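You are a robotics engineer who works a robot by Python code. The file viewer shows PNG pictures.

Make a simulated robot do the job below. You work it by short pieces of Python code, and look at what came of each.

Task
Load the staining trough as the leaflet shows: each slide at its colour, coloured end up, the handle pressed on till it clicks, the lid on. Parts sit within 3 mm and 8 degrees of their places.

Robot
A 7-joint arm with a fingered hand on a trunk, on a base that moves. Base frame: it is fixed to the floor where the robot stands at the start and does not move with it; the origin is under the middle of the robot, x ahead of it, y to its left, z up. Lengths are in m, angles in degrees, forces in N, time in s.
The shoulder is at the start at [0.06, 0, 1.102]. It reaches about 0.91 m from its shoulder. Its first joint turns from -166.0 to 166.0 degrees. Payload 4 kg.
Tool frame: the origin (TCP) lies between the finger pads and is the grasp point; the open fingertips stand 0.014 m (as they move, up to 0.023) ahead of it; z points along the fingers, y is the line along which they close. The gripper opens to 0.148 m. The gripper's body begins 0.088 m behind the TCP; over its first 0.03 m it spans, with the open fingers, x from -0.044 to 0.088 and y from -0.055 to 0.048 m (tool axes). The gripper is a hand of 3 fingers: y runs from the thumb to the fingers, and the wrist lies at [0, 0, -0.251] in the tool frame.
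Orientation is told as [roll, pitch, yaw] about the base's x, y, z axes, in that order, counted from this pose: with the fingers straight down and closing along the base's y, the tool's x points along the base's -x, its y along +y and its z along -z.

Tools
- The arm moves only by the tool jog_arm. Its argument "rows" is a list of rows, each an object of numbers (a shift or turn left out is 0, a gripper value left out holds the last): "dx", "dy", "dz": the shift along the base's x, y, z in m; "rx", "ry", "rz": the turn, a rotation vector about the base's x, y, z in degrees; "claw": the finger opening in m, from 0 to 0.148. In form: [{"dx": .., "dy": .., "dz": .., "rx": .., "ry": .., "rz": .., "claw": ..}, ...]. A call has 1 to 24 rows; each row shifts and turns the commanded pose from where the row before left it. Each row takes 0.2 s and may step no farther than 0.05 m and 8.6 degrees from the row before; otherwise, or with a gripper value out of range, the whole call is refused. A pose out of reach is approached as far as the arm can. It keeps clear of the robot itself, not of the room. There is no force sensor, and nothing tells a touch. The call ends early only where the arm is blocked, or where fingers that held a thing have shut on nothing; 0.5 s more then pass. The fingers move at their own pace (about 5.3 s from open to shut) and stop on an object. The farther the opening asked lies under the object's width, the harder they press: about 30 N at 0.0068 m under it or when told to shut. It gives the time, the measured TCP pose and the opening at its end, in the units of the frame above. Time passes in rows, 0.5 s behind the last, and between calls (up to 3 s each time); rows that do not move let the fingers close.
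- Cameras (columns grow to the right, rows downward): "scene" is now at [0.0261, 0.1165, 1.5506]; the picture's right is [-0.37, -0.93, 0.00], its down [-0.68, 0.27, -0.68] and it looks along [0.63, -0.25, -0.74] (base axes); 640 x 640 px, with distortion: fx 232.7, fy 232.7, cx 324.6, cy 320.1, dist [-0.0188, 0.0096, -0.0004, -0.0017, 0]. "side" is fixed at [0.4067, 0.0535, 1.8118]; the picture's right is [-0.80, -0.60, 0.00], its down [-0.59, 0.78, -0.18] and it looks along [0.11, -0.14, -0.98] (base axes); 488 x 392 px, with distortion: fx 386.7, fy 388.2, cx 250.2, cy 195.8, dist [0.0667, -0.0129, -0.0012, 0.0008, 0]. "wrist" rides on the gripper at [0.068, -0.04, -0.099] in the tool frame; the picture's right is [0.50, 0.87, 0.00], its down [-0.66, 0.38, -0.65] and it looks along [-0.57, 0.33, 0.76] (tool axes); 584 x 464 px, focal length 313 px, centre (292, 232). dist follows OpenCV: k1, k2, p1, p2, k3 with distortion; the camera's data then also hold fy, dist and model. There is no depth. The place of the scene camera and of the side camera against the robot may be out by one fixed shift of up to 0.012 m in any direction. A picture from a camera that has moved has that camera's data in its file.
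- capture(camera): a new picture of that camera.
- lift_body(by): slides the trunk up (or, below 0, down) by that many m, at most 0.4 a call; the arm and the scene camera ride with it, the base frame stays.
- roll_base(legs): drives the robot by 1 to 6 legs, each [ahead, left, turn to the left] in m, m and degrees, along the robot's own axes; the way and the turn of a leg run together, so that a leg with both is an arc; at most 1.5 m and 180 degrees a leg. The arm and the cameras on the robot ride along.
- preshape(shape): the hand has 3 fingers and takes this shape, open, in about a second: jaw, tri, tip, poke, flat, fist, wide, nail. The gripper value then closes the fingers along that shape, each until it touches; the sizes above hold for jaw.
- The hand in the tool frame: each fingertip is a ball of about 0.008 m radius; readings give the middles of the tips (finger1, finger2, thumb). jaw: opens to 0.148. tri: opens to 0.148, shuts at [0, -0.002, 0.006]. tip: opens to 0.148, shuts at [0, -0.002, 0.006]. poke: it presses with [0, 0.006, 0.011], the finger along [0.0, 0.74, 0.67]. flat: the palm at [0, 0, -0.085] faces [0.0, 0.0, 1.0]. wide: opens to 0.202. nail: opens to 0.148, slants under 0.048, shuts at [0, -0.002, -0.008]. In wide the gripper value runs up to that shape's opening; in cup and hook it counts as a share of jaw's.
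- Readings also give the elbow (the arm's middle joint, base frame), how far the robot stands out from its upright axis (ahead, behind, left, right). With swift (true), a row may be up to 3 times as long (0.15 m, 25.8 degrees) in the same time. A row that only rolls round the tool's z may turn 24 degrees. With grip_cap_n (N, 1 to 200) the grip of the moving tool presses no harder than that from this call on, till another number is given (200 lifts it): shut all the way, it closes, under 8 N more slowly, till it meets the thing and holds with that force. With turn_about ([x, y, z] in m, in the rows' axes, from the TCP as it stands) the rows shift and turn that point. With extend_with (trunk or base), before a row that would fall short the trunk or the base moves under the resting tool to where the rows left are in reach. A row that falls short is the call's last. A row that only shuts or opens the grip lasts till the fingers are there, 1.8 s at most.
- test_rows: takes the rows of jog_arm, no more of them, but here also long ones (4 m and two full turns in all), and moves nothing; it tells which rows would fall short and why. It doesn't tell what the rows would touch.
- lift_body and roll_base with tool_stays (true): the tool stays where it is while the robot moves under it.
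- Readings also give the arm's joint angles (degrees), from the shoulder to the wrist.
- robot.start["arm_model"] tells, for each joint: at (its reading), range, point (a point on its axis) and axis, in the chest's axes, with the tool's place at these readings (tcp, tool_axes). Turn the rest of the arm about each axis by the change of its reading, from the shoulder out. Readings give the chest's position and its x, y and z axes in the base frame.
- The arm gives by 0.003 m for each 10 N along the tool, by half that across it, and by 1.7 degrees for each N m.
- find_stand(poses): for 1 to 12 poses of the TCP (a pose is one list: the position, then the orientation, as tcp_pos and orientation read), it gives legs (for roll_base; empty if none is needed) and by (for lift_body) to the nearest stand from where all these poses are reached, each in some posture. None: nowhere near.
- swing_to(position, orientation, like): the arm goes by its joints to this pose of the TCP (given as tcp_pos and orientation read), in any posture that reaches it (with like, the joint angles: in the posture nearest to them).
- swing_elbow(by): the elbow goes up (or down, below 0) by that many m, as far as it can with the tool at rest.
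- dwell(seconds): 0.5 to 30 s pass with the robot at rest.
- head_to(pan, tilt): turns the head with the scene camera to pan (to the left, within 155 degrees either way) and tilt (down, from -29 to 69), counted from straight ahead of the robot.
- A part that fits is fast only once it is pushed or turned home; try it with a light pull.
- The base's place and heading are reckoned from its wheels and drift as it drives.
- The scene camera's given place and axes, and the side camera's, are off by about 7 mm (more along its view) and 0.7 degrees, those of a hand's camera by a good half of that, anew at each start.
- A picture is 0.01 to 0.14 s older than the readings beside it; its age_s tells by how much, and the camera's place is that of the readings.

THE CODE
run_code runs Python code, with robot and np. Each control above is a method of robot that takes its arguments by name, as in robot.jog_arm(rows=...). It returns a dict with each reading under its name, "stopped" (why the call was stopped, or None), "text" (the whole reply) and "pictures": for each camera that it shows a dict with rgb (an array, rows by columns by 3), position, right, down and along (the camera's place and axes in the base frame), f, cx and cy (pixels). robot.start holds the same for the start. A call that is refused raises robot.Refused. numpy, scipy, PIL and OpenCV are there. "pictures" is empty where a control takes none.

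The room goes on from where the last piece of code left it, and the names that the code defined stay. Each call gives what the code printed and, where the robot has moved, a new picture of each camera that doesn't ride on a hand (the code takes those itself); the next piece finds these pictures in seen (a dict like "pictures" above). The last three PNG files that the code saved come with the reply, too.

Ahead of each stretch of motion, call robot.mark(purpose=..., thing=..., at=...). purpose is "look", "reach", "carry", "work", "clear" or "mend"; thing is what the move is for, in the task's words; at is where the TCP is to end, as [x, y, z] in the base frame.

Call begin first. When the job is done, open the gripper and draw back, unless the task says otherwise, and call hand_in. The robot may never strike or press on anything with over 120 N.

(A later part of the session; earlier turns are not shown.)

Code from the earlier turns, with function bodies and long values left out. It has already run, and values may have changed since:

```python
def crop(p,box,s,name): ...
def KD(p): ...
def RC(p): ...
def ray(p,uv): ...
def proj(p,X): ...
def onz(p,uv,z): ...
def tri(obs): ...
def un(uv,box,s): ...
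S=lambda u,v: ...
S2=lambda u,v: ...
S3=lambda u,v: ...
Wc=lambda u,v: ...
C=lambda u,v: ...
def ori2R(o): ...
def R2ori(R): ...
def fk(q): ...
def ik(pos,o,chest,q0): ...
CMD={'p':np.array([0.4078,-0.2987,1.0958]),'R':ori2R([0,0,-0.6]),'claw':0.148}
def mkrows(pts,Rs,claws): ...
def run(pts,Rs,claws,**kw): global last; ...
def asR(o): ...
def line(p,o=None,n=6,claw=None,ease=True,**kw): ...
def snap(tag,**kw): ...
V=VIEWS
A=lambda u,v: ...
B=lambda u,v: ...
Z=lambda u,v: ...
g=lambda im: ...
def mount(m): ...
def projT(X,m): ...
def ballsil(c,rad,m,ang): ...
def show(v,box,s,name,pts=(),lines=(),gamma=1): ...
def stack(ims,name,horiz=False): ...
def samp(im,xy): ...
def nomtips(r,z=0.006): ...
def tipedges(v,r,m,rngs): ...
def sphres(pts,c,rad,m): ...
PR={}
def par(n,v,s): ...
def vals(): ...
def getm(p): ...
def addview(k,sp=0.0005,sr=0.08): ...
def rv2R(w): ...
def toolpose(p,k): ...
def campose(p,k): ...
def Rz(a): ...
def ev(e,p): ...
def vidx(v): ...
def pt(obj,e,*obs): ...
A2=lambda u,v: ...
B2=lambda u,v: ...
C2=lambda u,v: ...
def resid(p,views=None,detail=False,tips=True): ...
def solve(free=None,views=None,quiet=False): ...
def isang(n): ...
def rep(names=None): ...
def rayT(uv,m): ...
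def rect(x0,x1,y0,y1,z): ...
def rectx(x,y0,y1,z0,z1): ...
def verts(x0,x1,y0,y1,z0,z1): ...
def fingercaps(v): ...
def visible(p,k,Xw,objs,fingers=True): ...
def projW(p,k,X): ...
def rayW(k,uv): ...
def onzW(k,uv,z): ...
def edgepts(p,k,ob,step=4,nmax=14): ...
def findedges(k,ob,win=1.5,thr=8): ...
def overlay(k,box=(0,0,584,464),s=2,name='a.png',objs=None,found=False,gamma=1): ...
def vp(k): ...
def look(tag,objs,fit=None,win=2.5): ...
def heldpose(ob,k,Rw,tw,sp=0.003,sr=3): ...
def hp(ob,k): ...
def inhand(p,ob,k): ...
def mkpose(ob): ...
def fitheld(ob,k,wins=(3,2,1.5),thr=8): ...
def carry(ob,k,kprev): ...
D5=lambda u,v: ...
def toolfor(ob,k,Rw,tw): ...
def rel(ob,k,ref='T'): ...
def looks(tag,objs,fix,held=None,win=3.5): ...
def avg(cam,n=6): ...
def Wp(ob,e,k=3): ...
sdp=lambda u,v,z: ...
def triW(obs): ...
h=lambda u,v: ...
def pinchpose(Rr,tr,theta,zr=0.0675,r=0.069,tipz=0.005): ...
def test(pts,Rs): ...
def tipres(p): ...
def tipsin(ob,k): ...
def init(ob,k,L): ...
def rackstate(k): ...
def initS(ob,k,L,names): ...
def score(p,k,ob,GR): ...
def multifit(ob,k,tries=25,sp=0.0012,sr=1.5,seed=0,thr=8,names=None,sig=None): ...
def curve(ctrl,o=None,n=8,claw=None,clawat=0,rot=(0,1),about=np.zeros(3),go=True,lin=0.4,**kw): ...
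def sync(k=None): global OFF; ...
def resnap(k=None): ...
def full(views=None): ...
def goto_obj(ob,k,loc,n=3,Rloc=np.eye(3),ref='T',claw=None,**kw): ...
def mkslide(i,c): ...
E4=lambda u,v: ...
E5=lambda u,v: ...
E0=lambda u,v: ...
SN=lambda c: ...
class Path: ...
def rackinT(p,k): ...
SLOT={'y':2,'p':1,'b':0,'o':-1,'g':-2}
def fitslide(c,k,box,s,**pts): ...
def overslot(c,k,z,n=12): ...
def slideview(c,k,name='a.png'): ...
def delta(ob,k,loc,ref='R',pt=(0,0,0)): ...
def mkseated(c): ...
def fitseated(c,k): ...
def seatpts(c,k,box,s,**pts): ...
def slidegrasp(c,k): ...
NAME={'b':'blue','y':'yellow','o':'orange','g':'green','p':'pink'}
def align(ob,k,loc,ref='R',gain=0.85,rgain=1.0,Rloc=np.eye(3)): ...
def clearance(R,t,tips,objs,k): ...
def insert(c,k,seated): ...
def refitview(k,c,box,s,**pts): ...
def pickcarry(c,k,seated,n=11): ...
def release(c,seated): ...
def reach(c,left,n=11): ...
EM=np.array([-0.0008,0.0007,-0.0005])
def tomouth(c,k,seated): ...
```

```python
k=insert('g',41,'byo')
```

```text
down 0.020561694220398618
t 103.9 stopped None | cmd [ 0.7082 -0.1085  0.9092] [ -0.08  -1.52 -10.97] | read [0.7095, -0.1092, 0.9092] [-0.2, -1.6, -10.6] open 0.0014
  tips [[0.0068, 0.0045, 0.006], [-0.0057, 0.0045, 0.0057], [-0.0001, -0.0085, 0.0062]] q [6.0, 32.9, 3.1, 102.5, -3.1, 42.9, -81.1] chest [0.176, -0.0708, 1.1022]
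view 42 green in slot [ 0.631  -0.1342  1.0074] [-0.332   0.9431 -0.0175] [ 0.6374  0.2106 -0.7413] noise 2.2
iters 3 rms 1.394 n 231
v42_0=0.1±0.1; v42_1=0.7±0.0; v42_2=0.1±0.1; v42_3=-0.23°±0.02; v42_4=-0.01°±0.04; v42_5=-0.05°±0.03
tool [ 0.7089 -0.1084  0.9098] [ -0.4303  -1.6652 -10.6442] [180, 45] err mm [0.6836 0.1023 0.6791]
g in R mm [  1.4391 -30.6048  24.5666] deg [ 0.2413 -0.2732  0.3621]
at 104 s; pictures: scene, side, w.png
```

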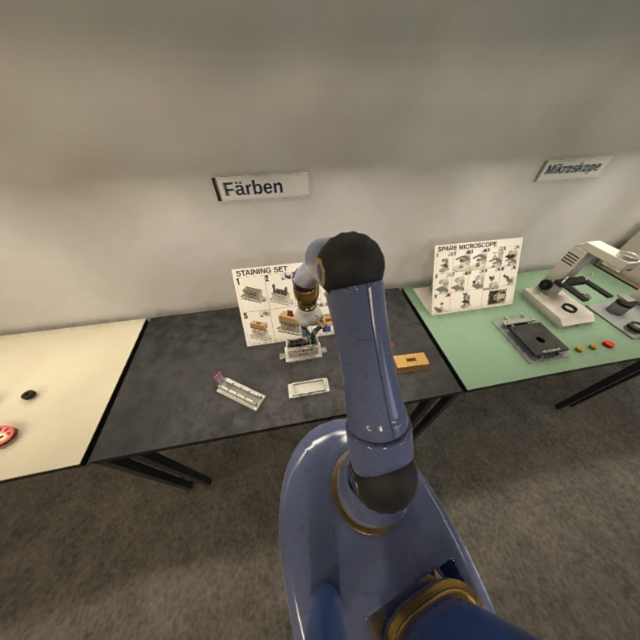

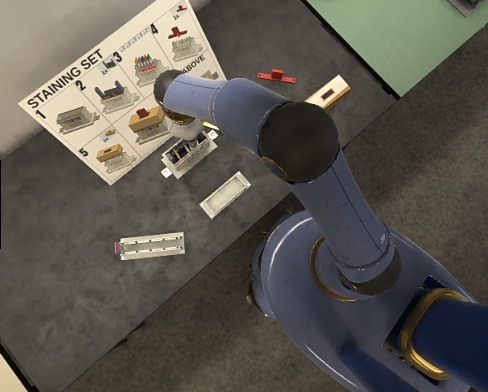

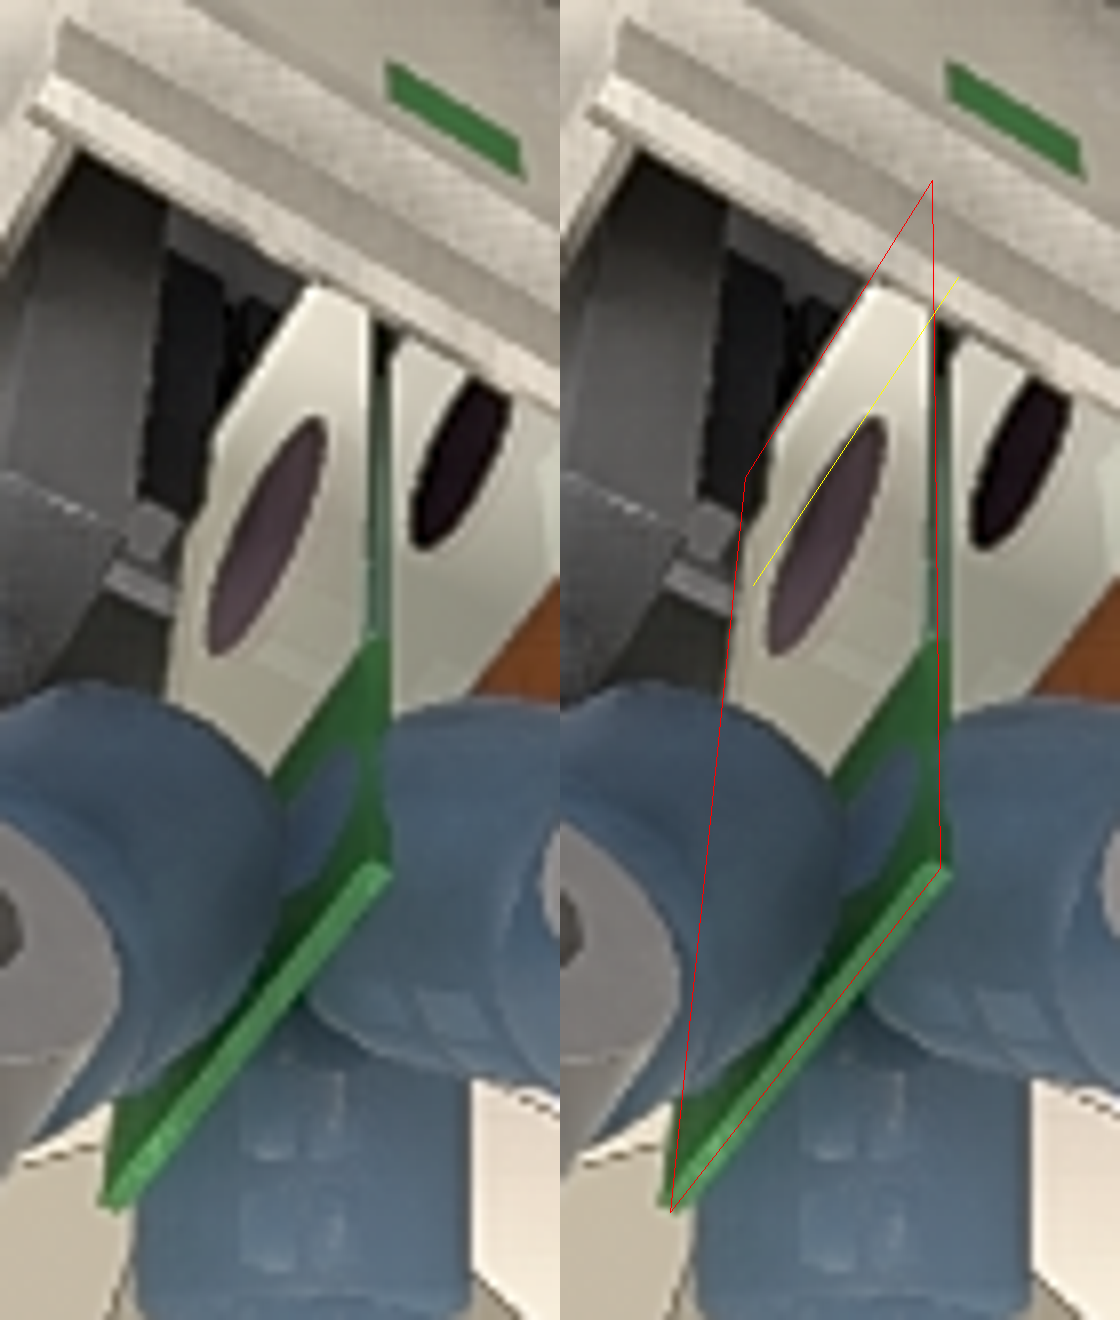

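```python
k=release('g','byo')
```

```text
t 106.1 stopped None | cmd [ 0.7082 -0.1085  0.9352] [ -0.08  -1.52 -10.97] | read [0.7079, -0.1083, 0.9351] [-0.3, -1.8, -10.6] open 0.0227
  tips [[0.0158, 0.0093, 0.006], [-0.0173, 0.0092, 0.0058], [-0.0001, -0.0182, 0.0064]] q [6.3, 30.1, 3.4, 102.0, -2.9, 46.3, -81.3] chest [0.176, -0.0709, 1.1022]
view 43 green seated [ 0.6294 -0.1346  1.0321] [-0.3318  0.9431 -0.0192] [ 0.6401  0.2101 -0.739 ] noise 3.52
iters 1 rms 1.066 n 177
v43_0=0.0±0.1; v43_1=0.5±0.1; v43_2=0.5±0.1; v43_3=-0.18°±0.03; v43_4=0.04°±0.04; v43_5=-0.08°±0.03
tool [ 0.7073 -0.1084  0.9356] [ -0.4365  -1.8117 -10.6745] [171] err mm [-0.8403  0.1236  0.4561]
at 106 s; pictures: scene, side, w.png
```

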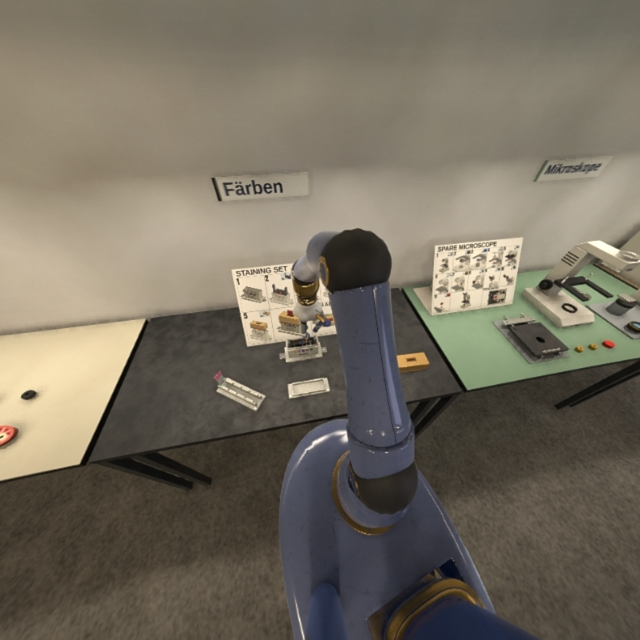

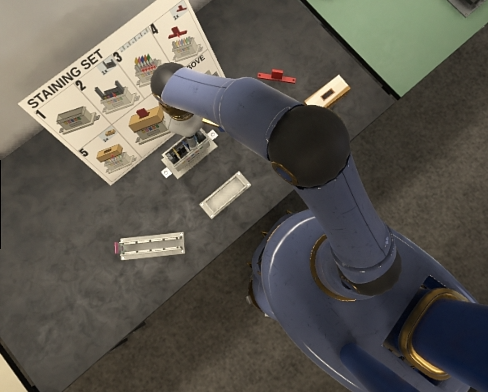

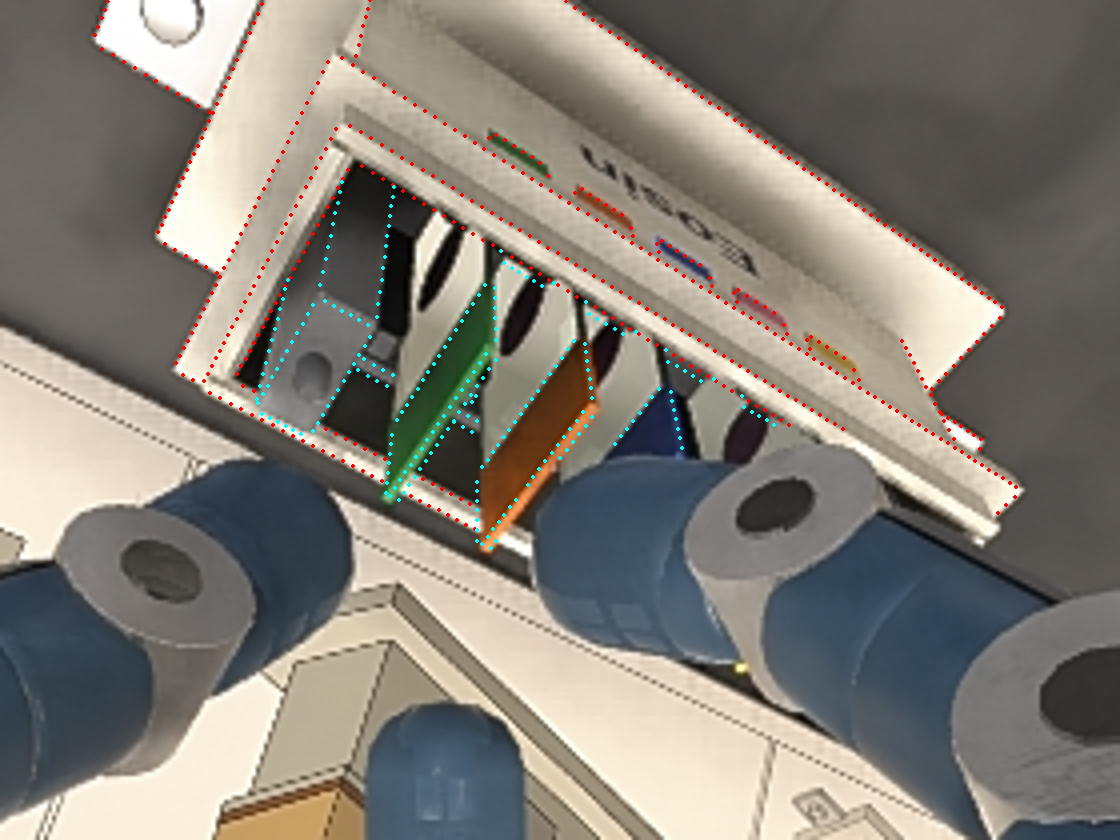

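```python
seatpts('g',43,(180,60),4,tn=(489,345),tf=(387,501),mn=(489,283))
k=reach('p','p',n=14)
```

```text
gL_a=0.40°±0.36; gDX=0.6±0.4; gDY=0.0±0.4; gDZ=-0.0±0.9
t 110.1 stopped None | cmd [0.6904 0.2198 0.881 ] [  0.     0.   -47.27] | read [0.6888, 0.2203, 0.8797] [-0.3, -0.2, -47.1] open 0.0227
  tips [[0.0158, 0.0093, 0.006], [-0.0173, 0.0092, 0.0058], [-0.0001, -0.0182, 0.0064]] q [-34.5, 46.3, -1.5, 83.3, 1.1, 50.6, -10.8] chest [0.176, -0.0708, 1.1025]
view 44 at pink [0.6156 0.2441 0.9782] [ 0.2905  0.9568 -0.0076] [ 0.6249 -0.1957 -0.7558] noise 2.02
iters 3 rms 0.892 n 81
v44_0=-0.7±0.1; v44_1=0.5±0.0; v44_2=1.0±0.2; v44_3=0.20°±0.04; v44_4=-0.13°±0.06; v44_5=-0.02°±0.03
tool [0.6891 0.2209 0.8805] [ -0.0976  -0.176  -47.0128] [6, 0, 23, 46] err mm [-1.3278  1.0478 -0.5436]
tips in p [[-17.1, 10.0, 70.3], [16.0, 10.0, 70.6], [-1.1, -17.4, 69.4]]
at 110 s; pictures: scene, side, w.png
```

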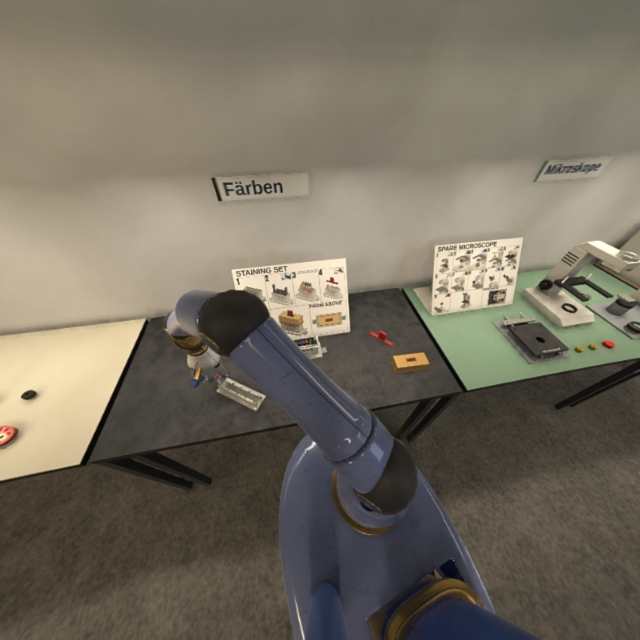

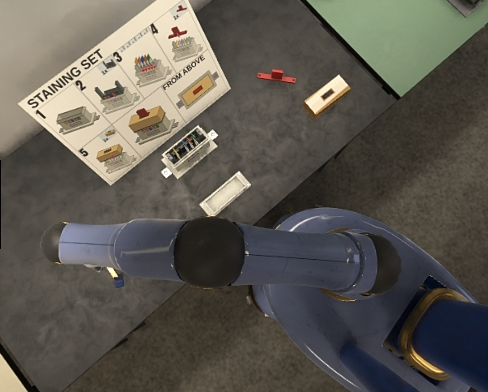

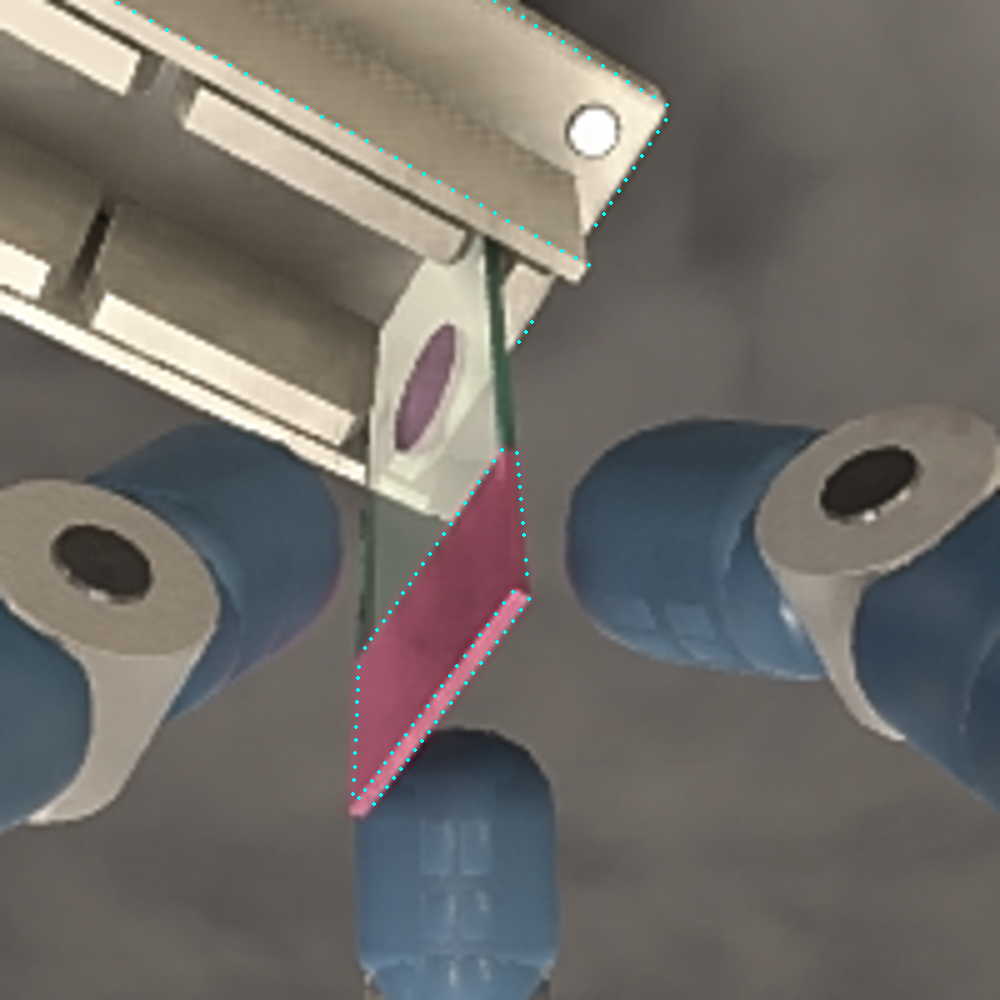

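```python
k=pickcarry('p',44,'byog',n=13)
```

```text
top in hand [-0.0013 -0.0015 -0.0005] 0.0
t 111.8 stopped None | cmd [0.6904 0.2198 0.881 ] [  0.     0.   -47.27] | read [0.6888, 0.2204, 0.8792] [-0.3, -0.2, -47.1] open 0.0
  tips [[0.0067, 0.0046, 0.0059], [-0.0057, 0.0048, 0.0062], [-0.0005, -0.0085, 0.0057]] q [-34.6, 46.3, -1.5, 83.3, 1.1, 50.6, -10.8] chest [0.176, -0.0707, 1.1025]
t 116.1 stopped None | cmd [ 0.7191 -0.0643  0.9517] [ -0.4    0.   -12.01] | read [0.7188, -0.0642, 0.9512] [-0.8, -0.4, -12.0] open 0.0
  tips [[0.0078, 0.0038, 0.0064], [-0.006, 0.0037, 0.0064], [-0.0004, -0.0087, 0.0061]] q [0.1, 31.1, 2.8, 96.7, -2.9, 52.1, -74.5] chest [0.1761, -0.0708, 1.1025]
view 45 pink over slot [ 0.6439 -0.0869  1.0513] [-0.3083  0.9512 -0.0135] [ 0.6229  0.1911 -0.7585] noise 1.97
iters 3 rms 1.464 n 298
v45_0=0.9±0.1; v45_1=0.5±0.1; v45_2=-0.1±0.1; v45_3=-0.10°±0.03; v45_4=0.21°±0.04; v45_5=-0.02°±0.03
tool [ 0.7198 -0.0636  0.9516] [ -0.9233  -0.1273 -12.0378] [172, 120] err mm [ 0.7382  0.7001 -0.083 ]
p in R mm [ 1.4978 14.3938 66.6181] deg [-0.5233 -0.1273 -0.0292]
at 116 s; pictures: scene, side, w.png
```

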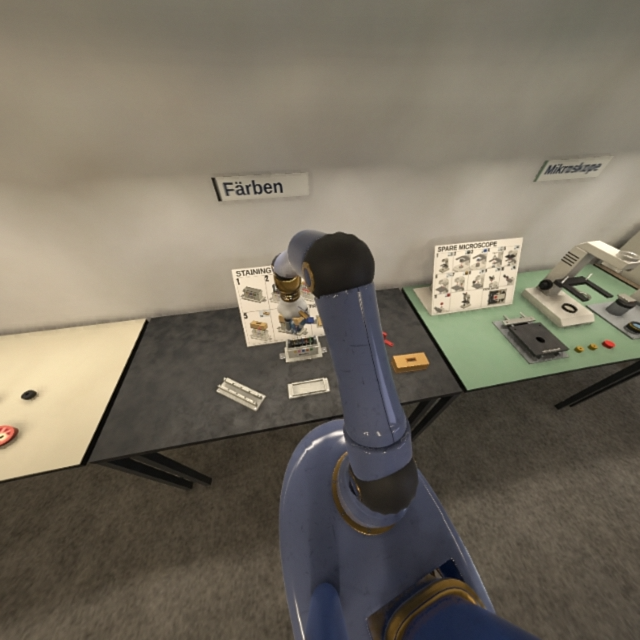

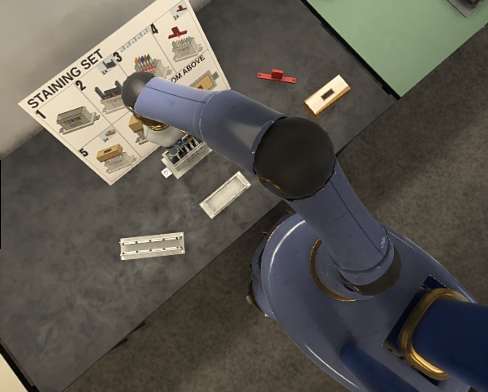

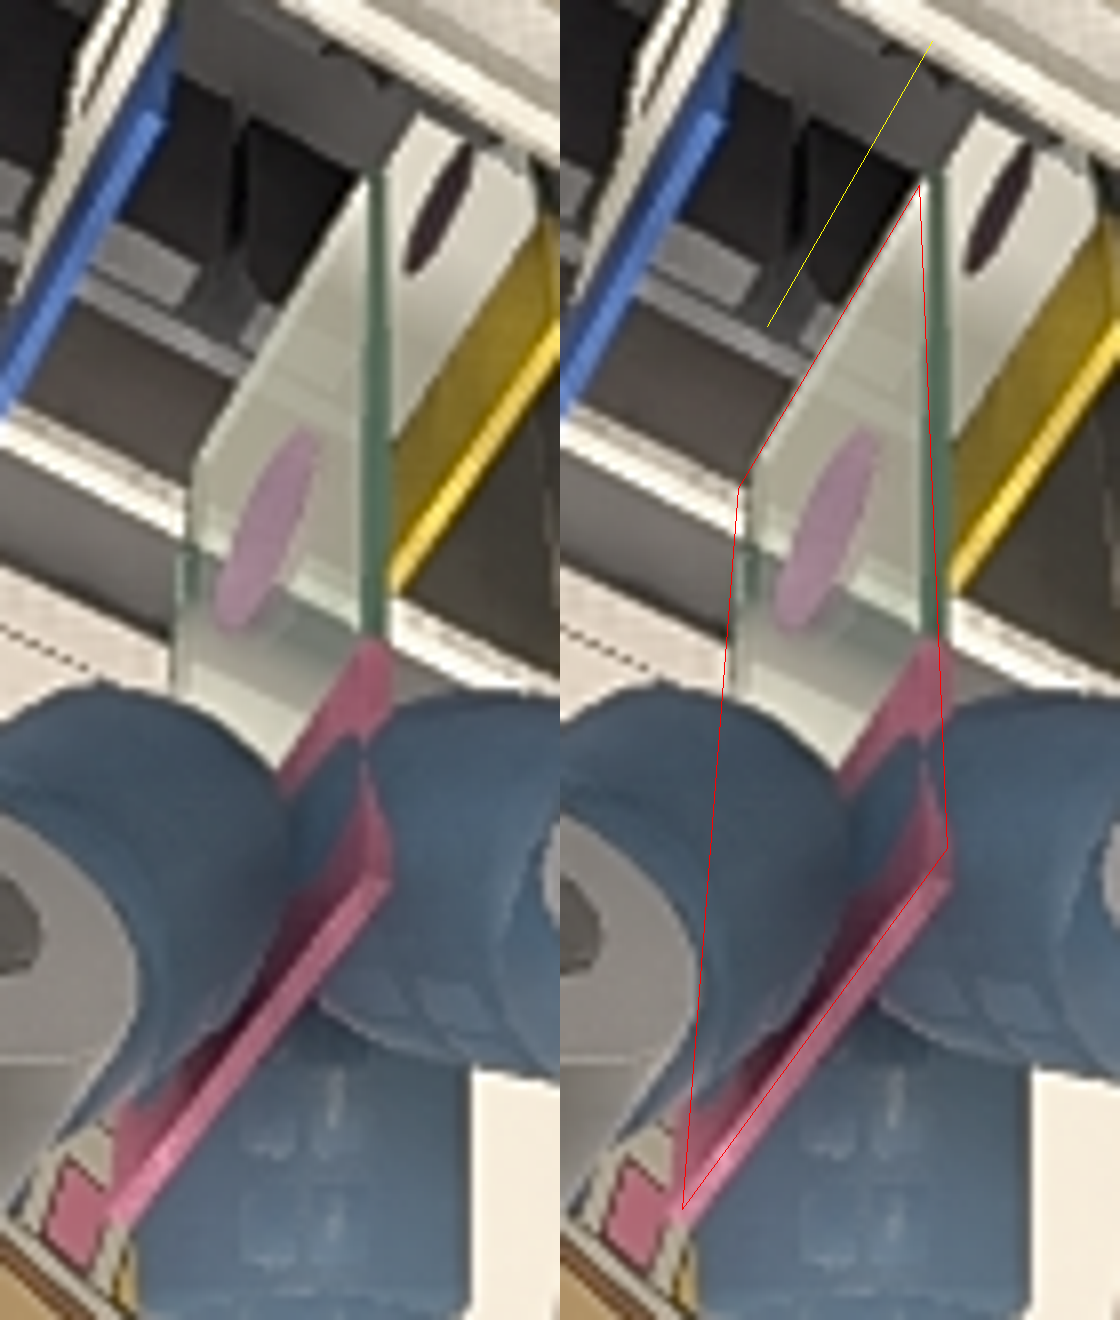

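```python
fitslide('p',45,(255,100),8,bn=(376,169),bf=(194,462),tn=(381,878),tf=(113,1225),mn=(376,641))
EM=np.array([-0.0005,0.0007,-0.0002])
rel('p',45,'R');k=tomouth('p',45,'byog')
```

```text
hp45_0=-1.1±0.2; hp45_1=0.2±0.1; hp45_2=-0.3±0.3; hp45_3=0.03°±0.16; hp45_4=2.38°±0.16; hp45_5=0.25°±0.40
[('-sw+.0003,0,0', [-0.2, 0.1]), ('sw-.0003,0,0', [0.0, -0.0]), ('-sw,0,sl', [-0.3, 0.1]), ('sw,0,sl', [0.2, -0.7]), ('-sw,0,sl-sb', [0.3, 0.1])]
in hand: bottom [ 0.7742 -0.8577 75.9017] top [-2.4114 -1.3547 -0.7383] euler [ 0.361   2.3818 -0.2467]
p in R mm [-0.5278 14.5061 66.8904] deg [-0.5625  2.2501 -0.3142]
t 117.3 stopped None | cmd [ 0.7175 -0.0641  0.9289] [  0.15  -2.25 -11.72] | read [0.7161, -0.0643, 0.9289] [-0.3, -2.4, -11.6] open 0.0
  tips [[0.0078, 0.0038, 0.0064], [-0.006, 0.0037, 0.0064], [-0.0004, -0.0087, 0.0061]] q [0.3, 31.5, 2.9, 100.8, -3.1, 45.5, -74.8] chest [0.176, -0.0708, 1.1025]
view 46 pink at mouth [ 0.6382 -0.0873  1.0252] [-0.3164  0.9483 -0.0224] [ 0.6501  0.1996 -0.7331] noise 4.71
iters 2 rms 1.571 n 280
v46_0=0.4±0.1; v46_1=0.4±0.0; v46_2=0.2±0.1; v46_3=-0.18°±0.03; v46_4=0.14°±0.04; v46_5=0.11°±0.03
tool [ 0.7168 -0.0635  0.9291] [ -0.4161  -2.2761 -11.4427] [176, 98] err mm [-0.6268  0.6015  0.2426]
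p in R mm [-0.597  14.6618 44.4043] deg [-0.045   0.1038  0.3022]
at 117 s; pictures: scene, side, w.png
```

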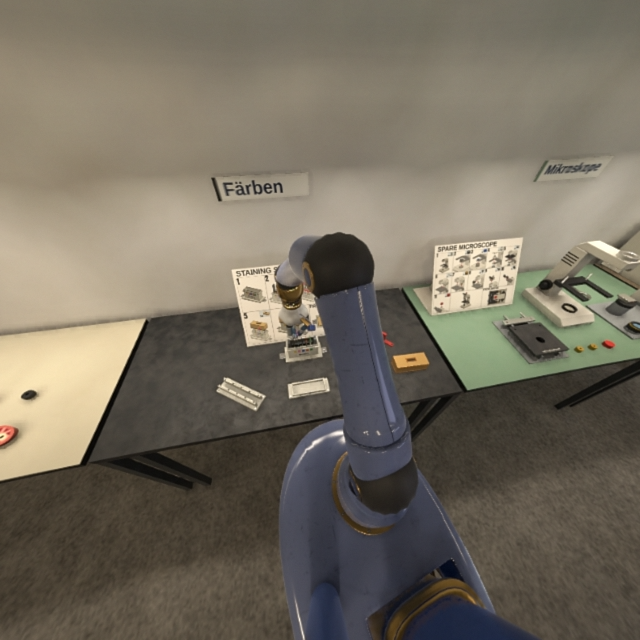

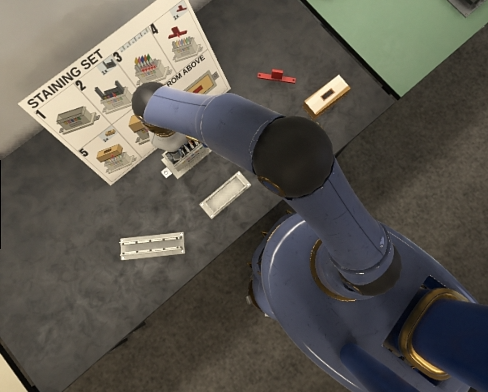

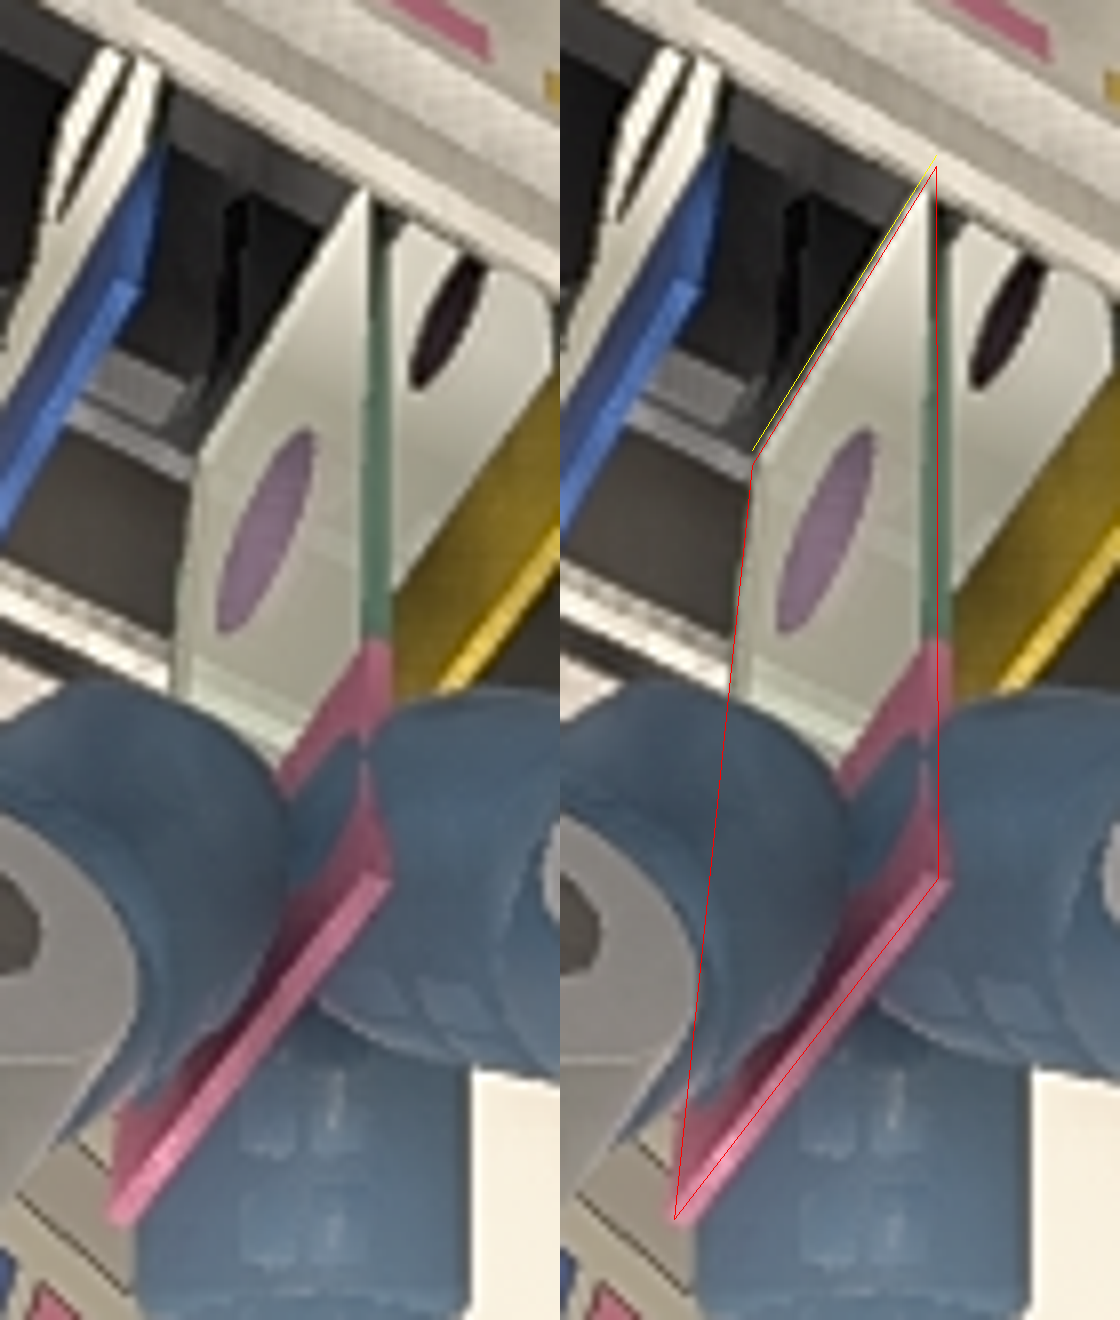

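```python
k=insert('p',46,'byog')
```

```text
down 0.027004341507770268
t 119.1 stopped None | cmd [ 0.7179 -0.064   0.9019] [  0.15  -2.25 -11.72] | read [0.7184, -0.0651, 0.9014] [-0.2, -2.4, -11.6] open 0.0
  tips [[0.0078, 0.0038, 0.0064], [-0.006, 0.0037, 0.0064], [-0.0004, -0.0087, 0.0061]] q [-0.9, 34.5, 1.3, 101.5, -2.1, 41.8, -75.7] chest [0.1763, -0.0717, 1.1025]
view 47 pink in slot [ 0.6394 -0.0897  0.998 ] [-0.3163  0.9485 -0.0218] [ 0.6495  0.1998 -0.7335] noise 1.32
iters 3 rms 1.516 n 264
v47_0=-0.4±0.0; v47_1=1.1±0.0; v47_2=0.4±0.1; v47_3=-0.19°±0.02; v47_4=0.16°±0.04; v47_5=0.12°±0.03
tool [ 0.7178 -0.0644  0.902 ] [ -0.3692  -2.2395 -11.4352] [172, 86] err mm [-0.0686 -0.395   0.1079]
p in R mm [ 0.5253 14.0385 17.2628] deg [0.0017 0.1407 0.3116]
at 119 s; pictures: scene, side, w.png
```

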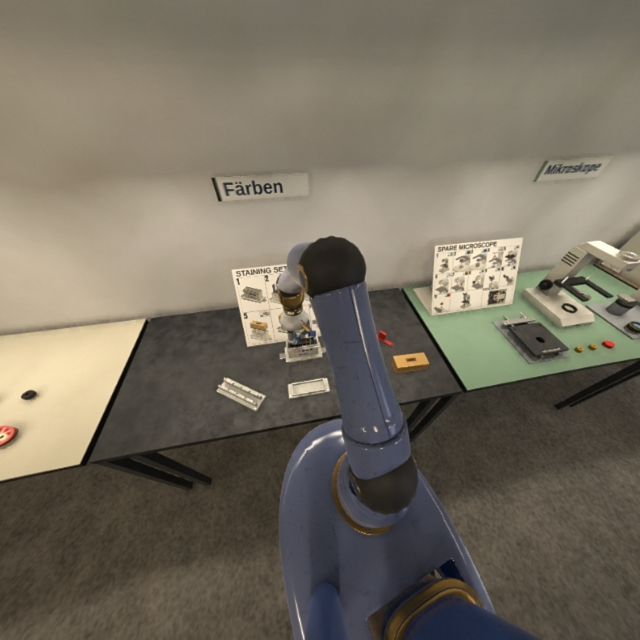

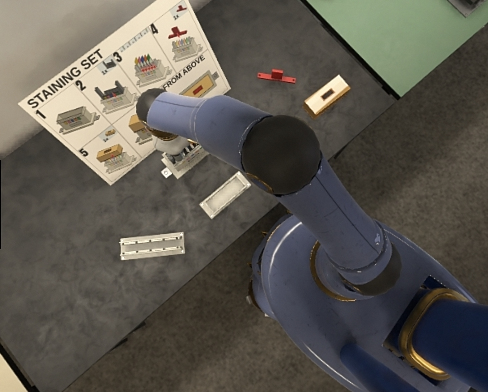

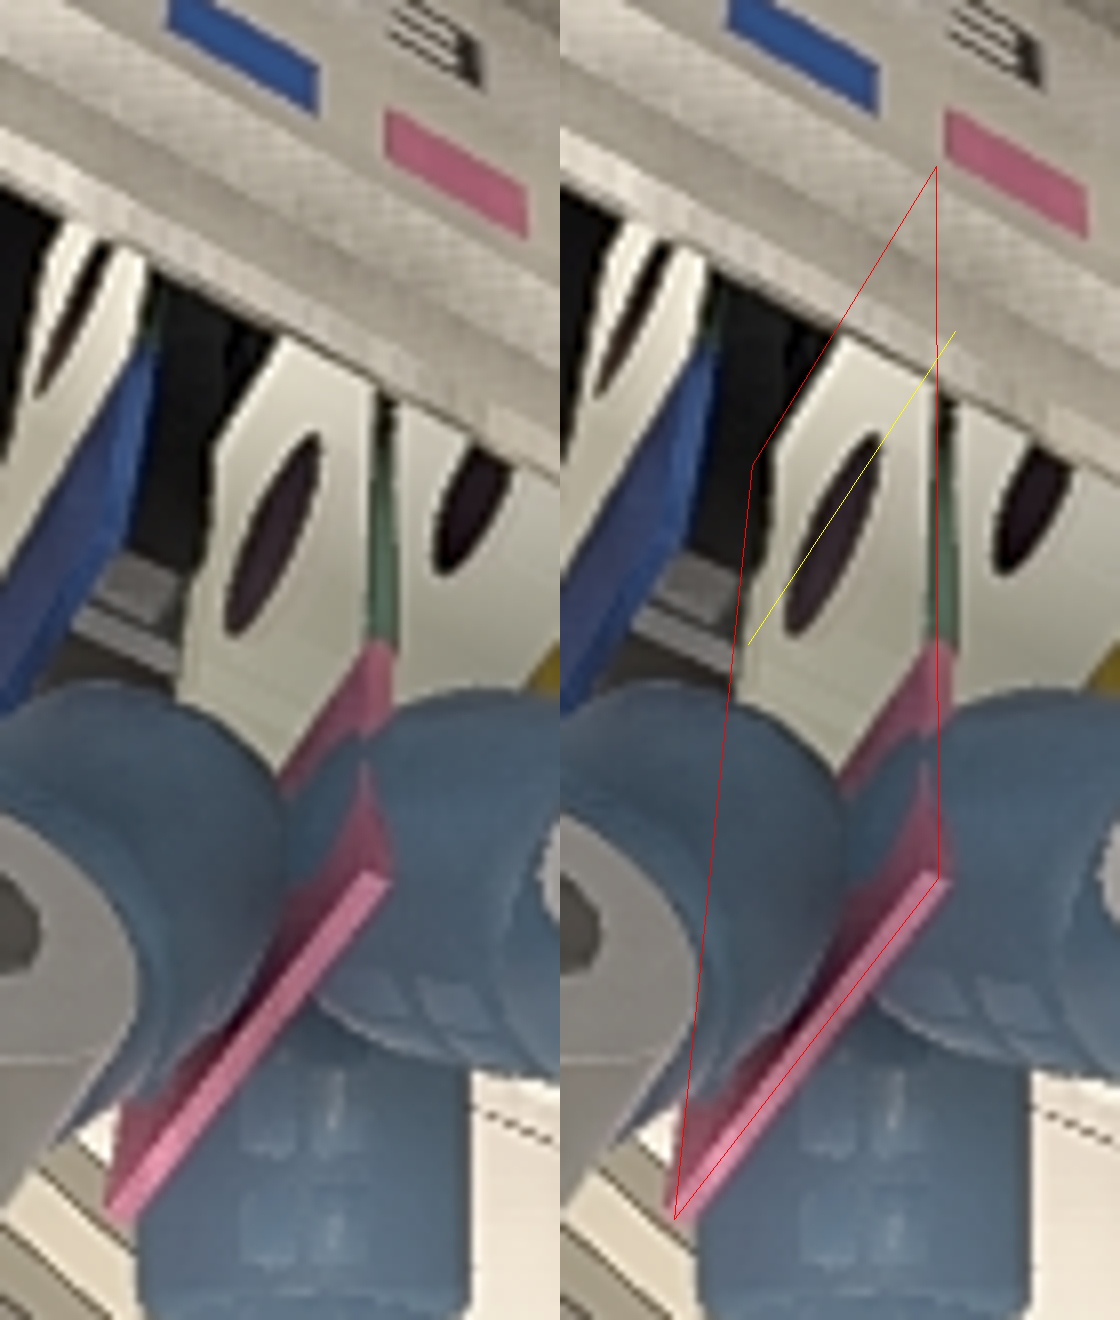

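```python
k=release('p','byog')
stack([show(V[12],(95,395,235,464),8,None),show(V[15],(95,378,235,450),8,None)],'a.png')
stack([show(V[19],(360,335,430,420),10,None),show(V[13],(190,260,275,340),9,None)],'b.png',True)
```

```text
t 121.2 stopped None | cmd [ 0.7179 -0.064   0.9279] [  0.15  -2.25 -11.72] | read [0.7185, -0.0657, 0.929] [-0.2, -2.4, -11.6] open 0.0226
  tips [[0.0171, 0.0102, 0.006], [-0.0168, 0.0089, 0.0061], [-0.0005, -0.0186, 0.0059]] q [-0.7, 31.7, 1.5, 100.6, -2.1, 45.4, -75.7] chest [0.1763, -0.0717, 1.1025]
view 48 pink seated [ 0.6391 -0.0897  1.0234] [-0.3171  0.9481 -0.0231] [ 0.6516  0.2    -0.7316] noise 1.82
iters 5 rms 1.431 n 166
v48_0=-0.7±0.1; v48_1=1.3±0.1; v48_2=0.5±0.1; v48_3=0.06°±0.04; v48_4=0.03°±0.04; v48_5=0.10°±0.03
tool [ 0.7175 -0.0645  0.9287] [ -0.0973  -2.4036 -11.445 ] [160] err mm [-0.4149 -0.5073  0.8266]
at 121 s; pictures: scene, side, w.png, a.png, b.png
```

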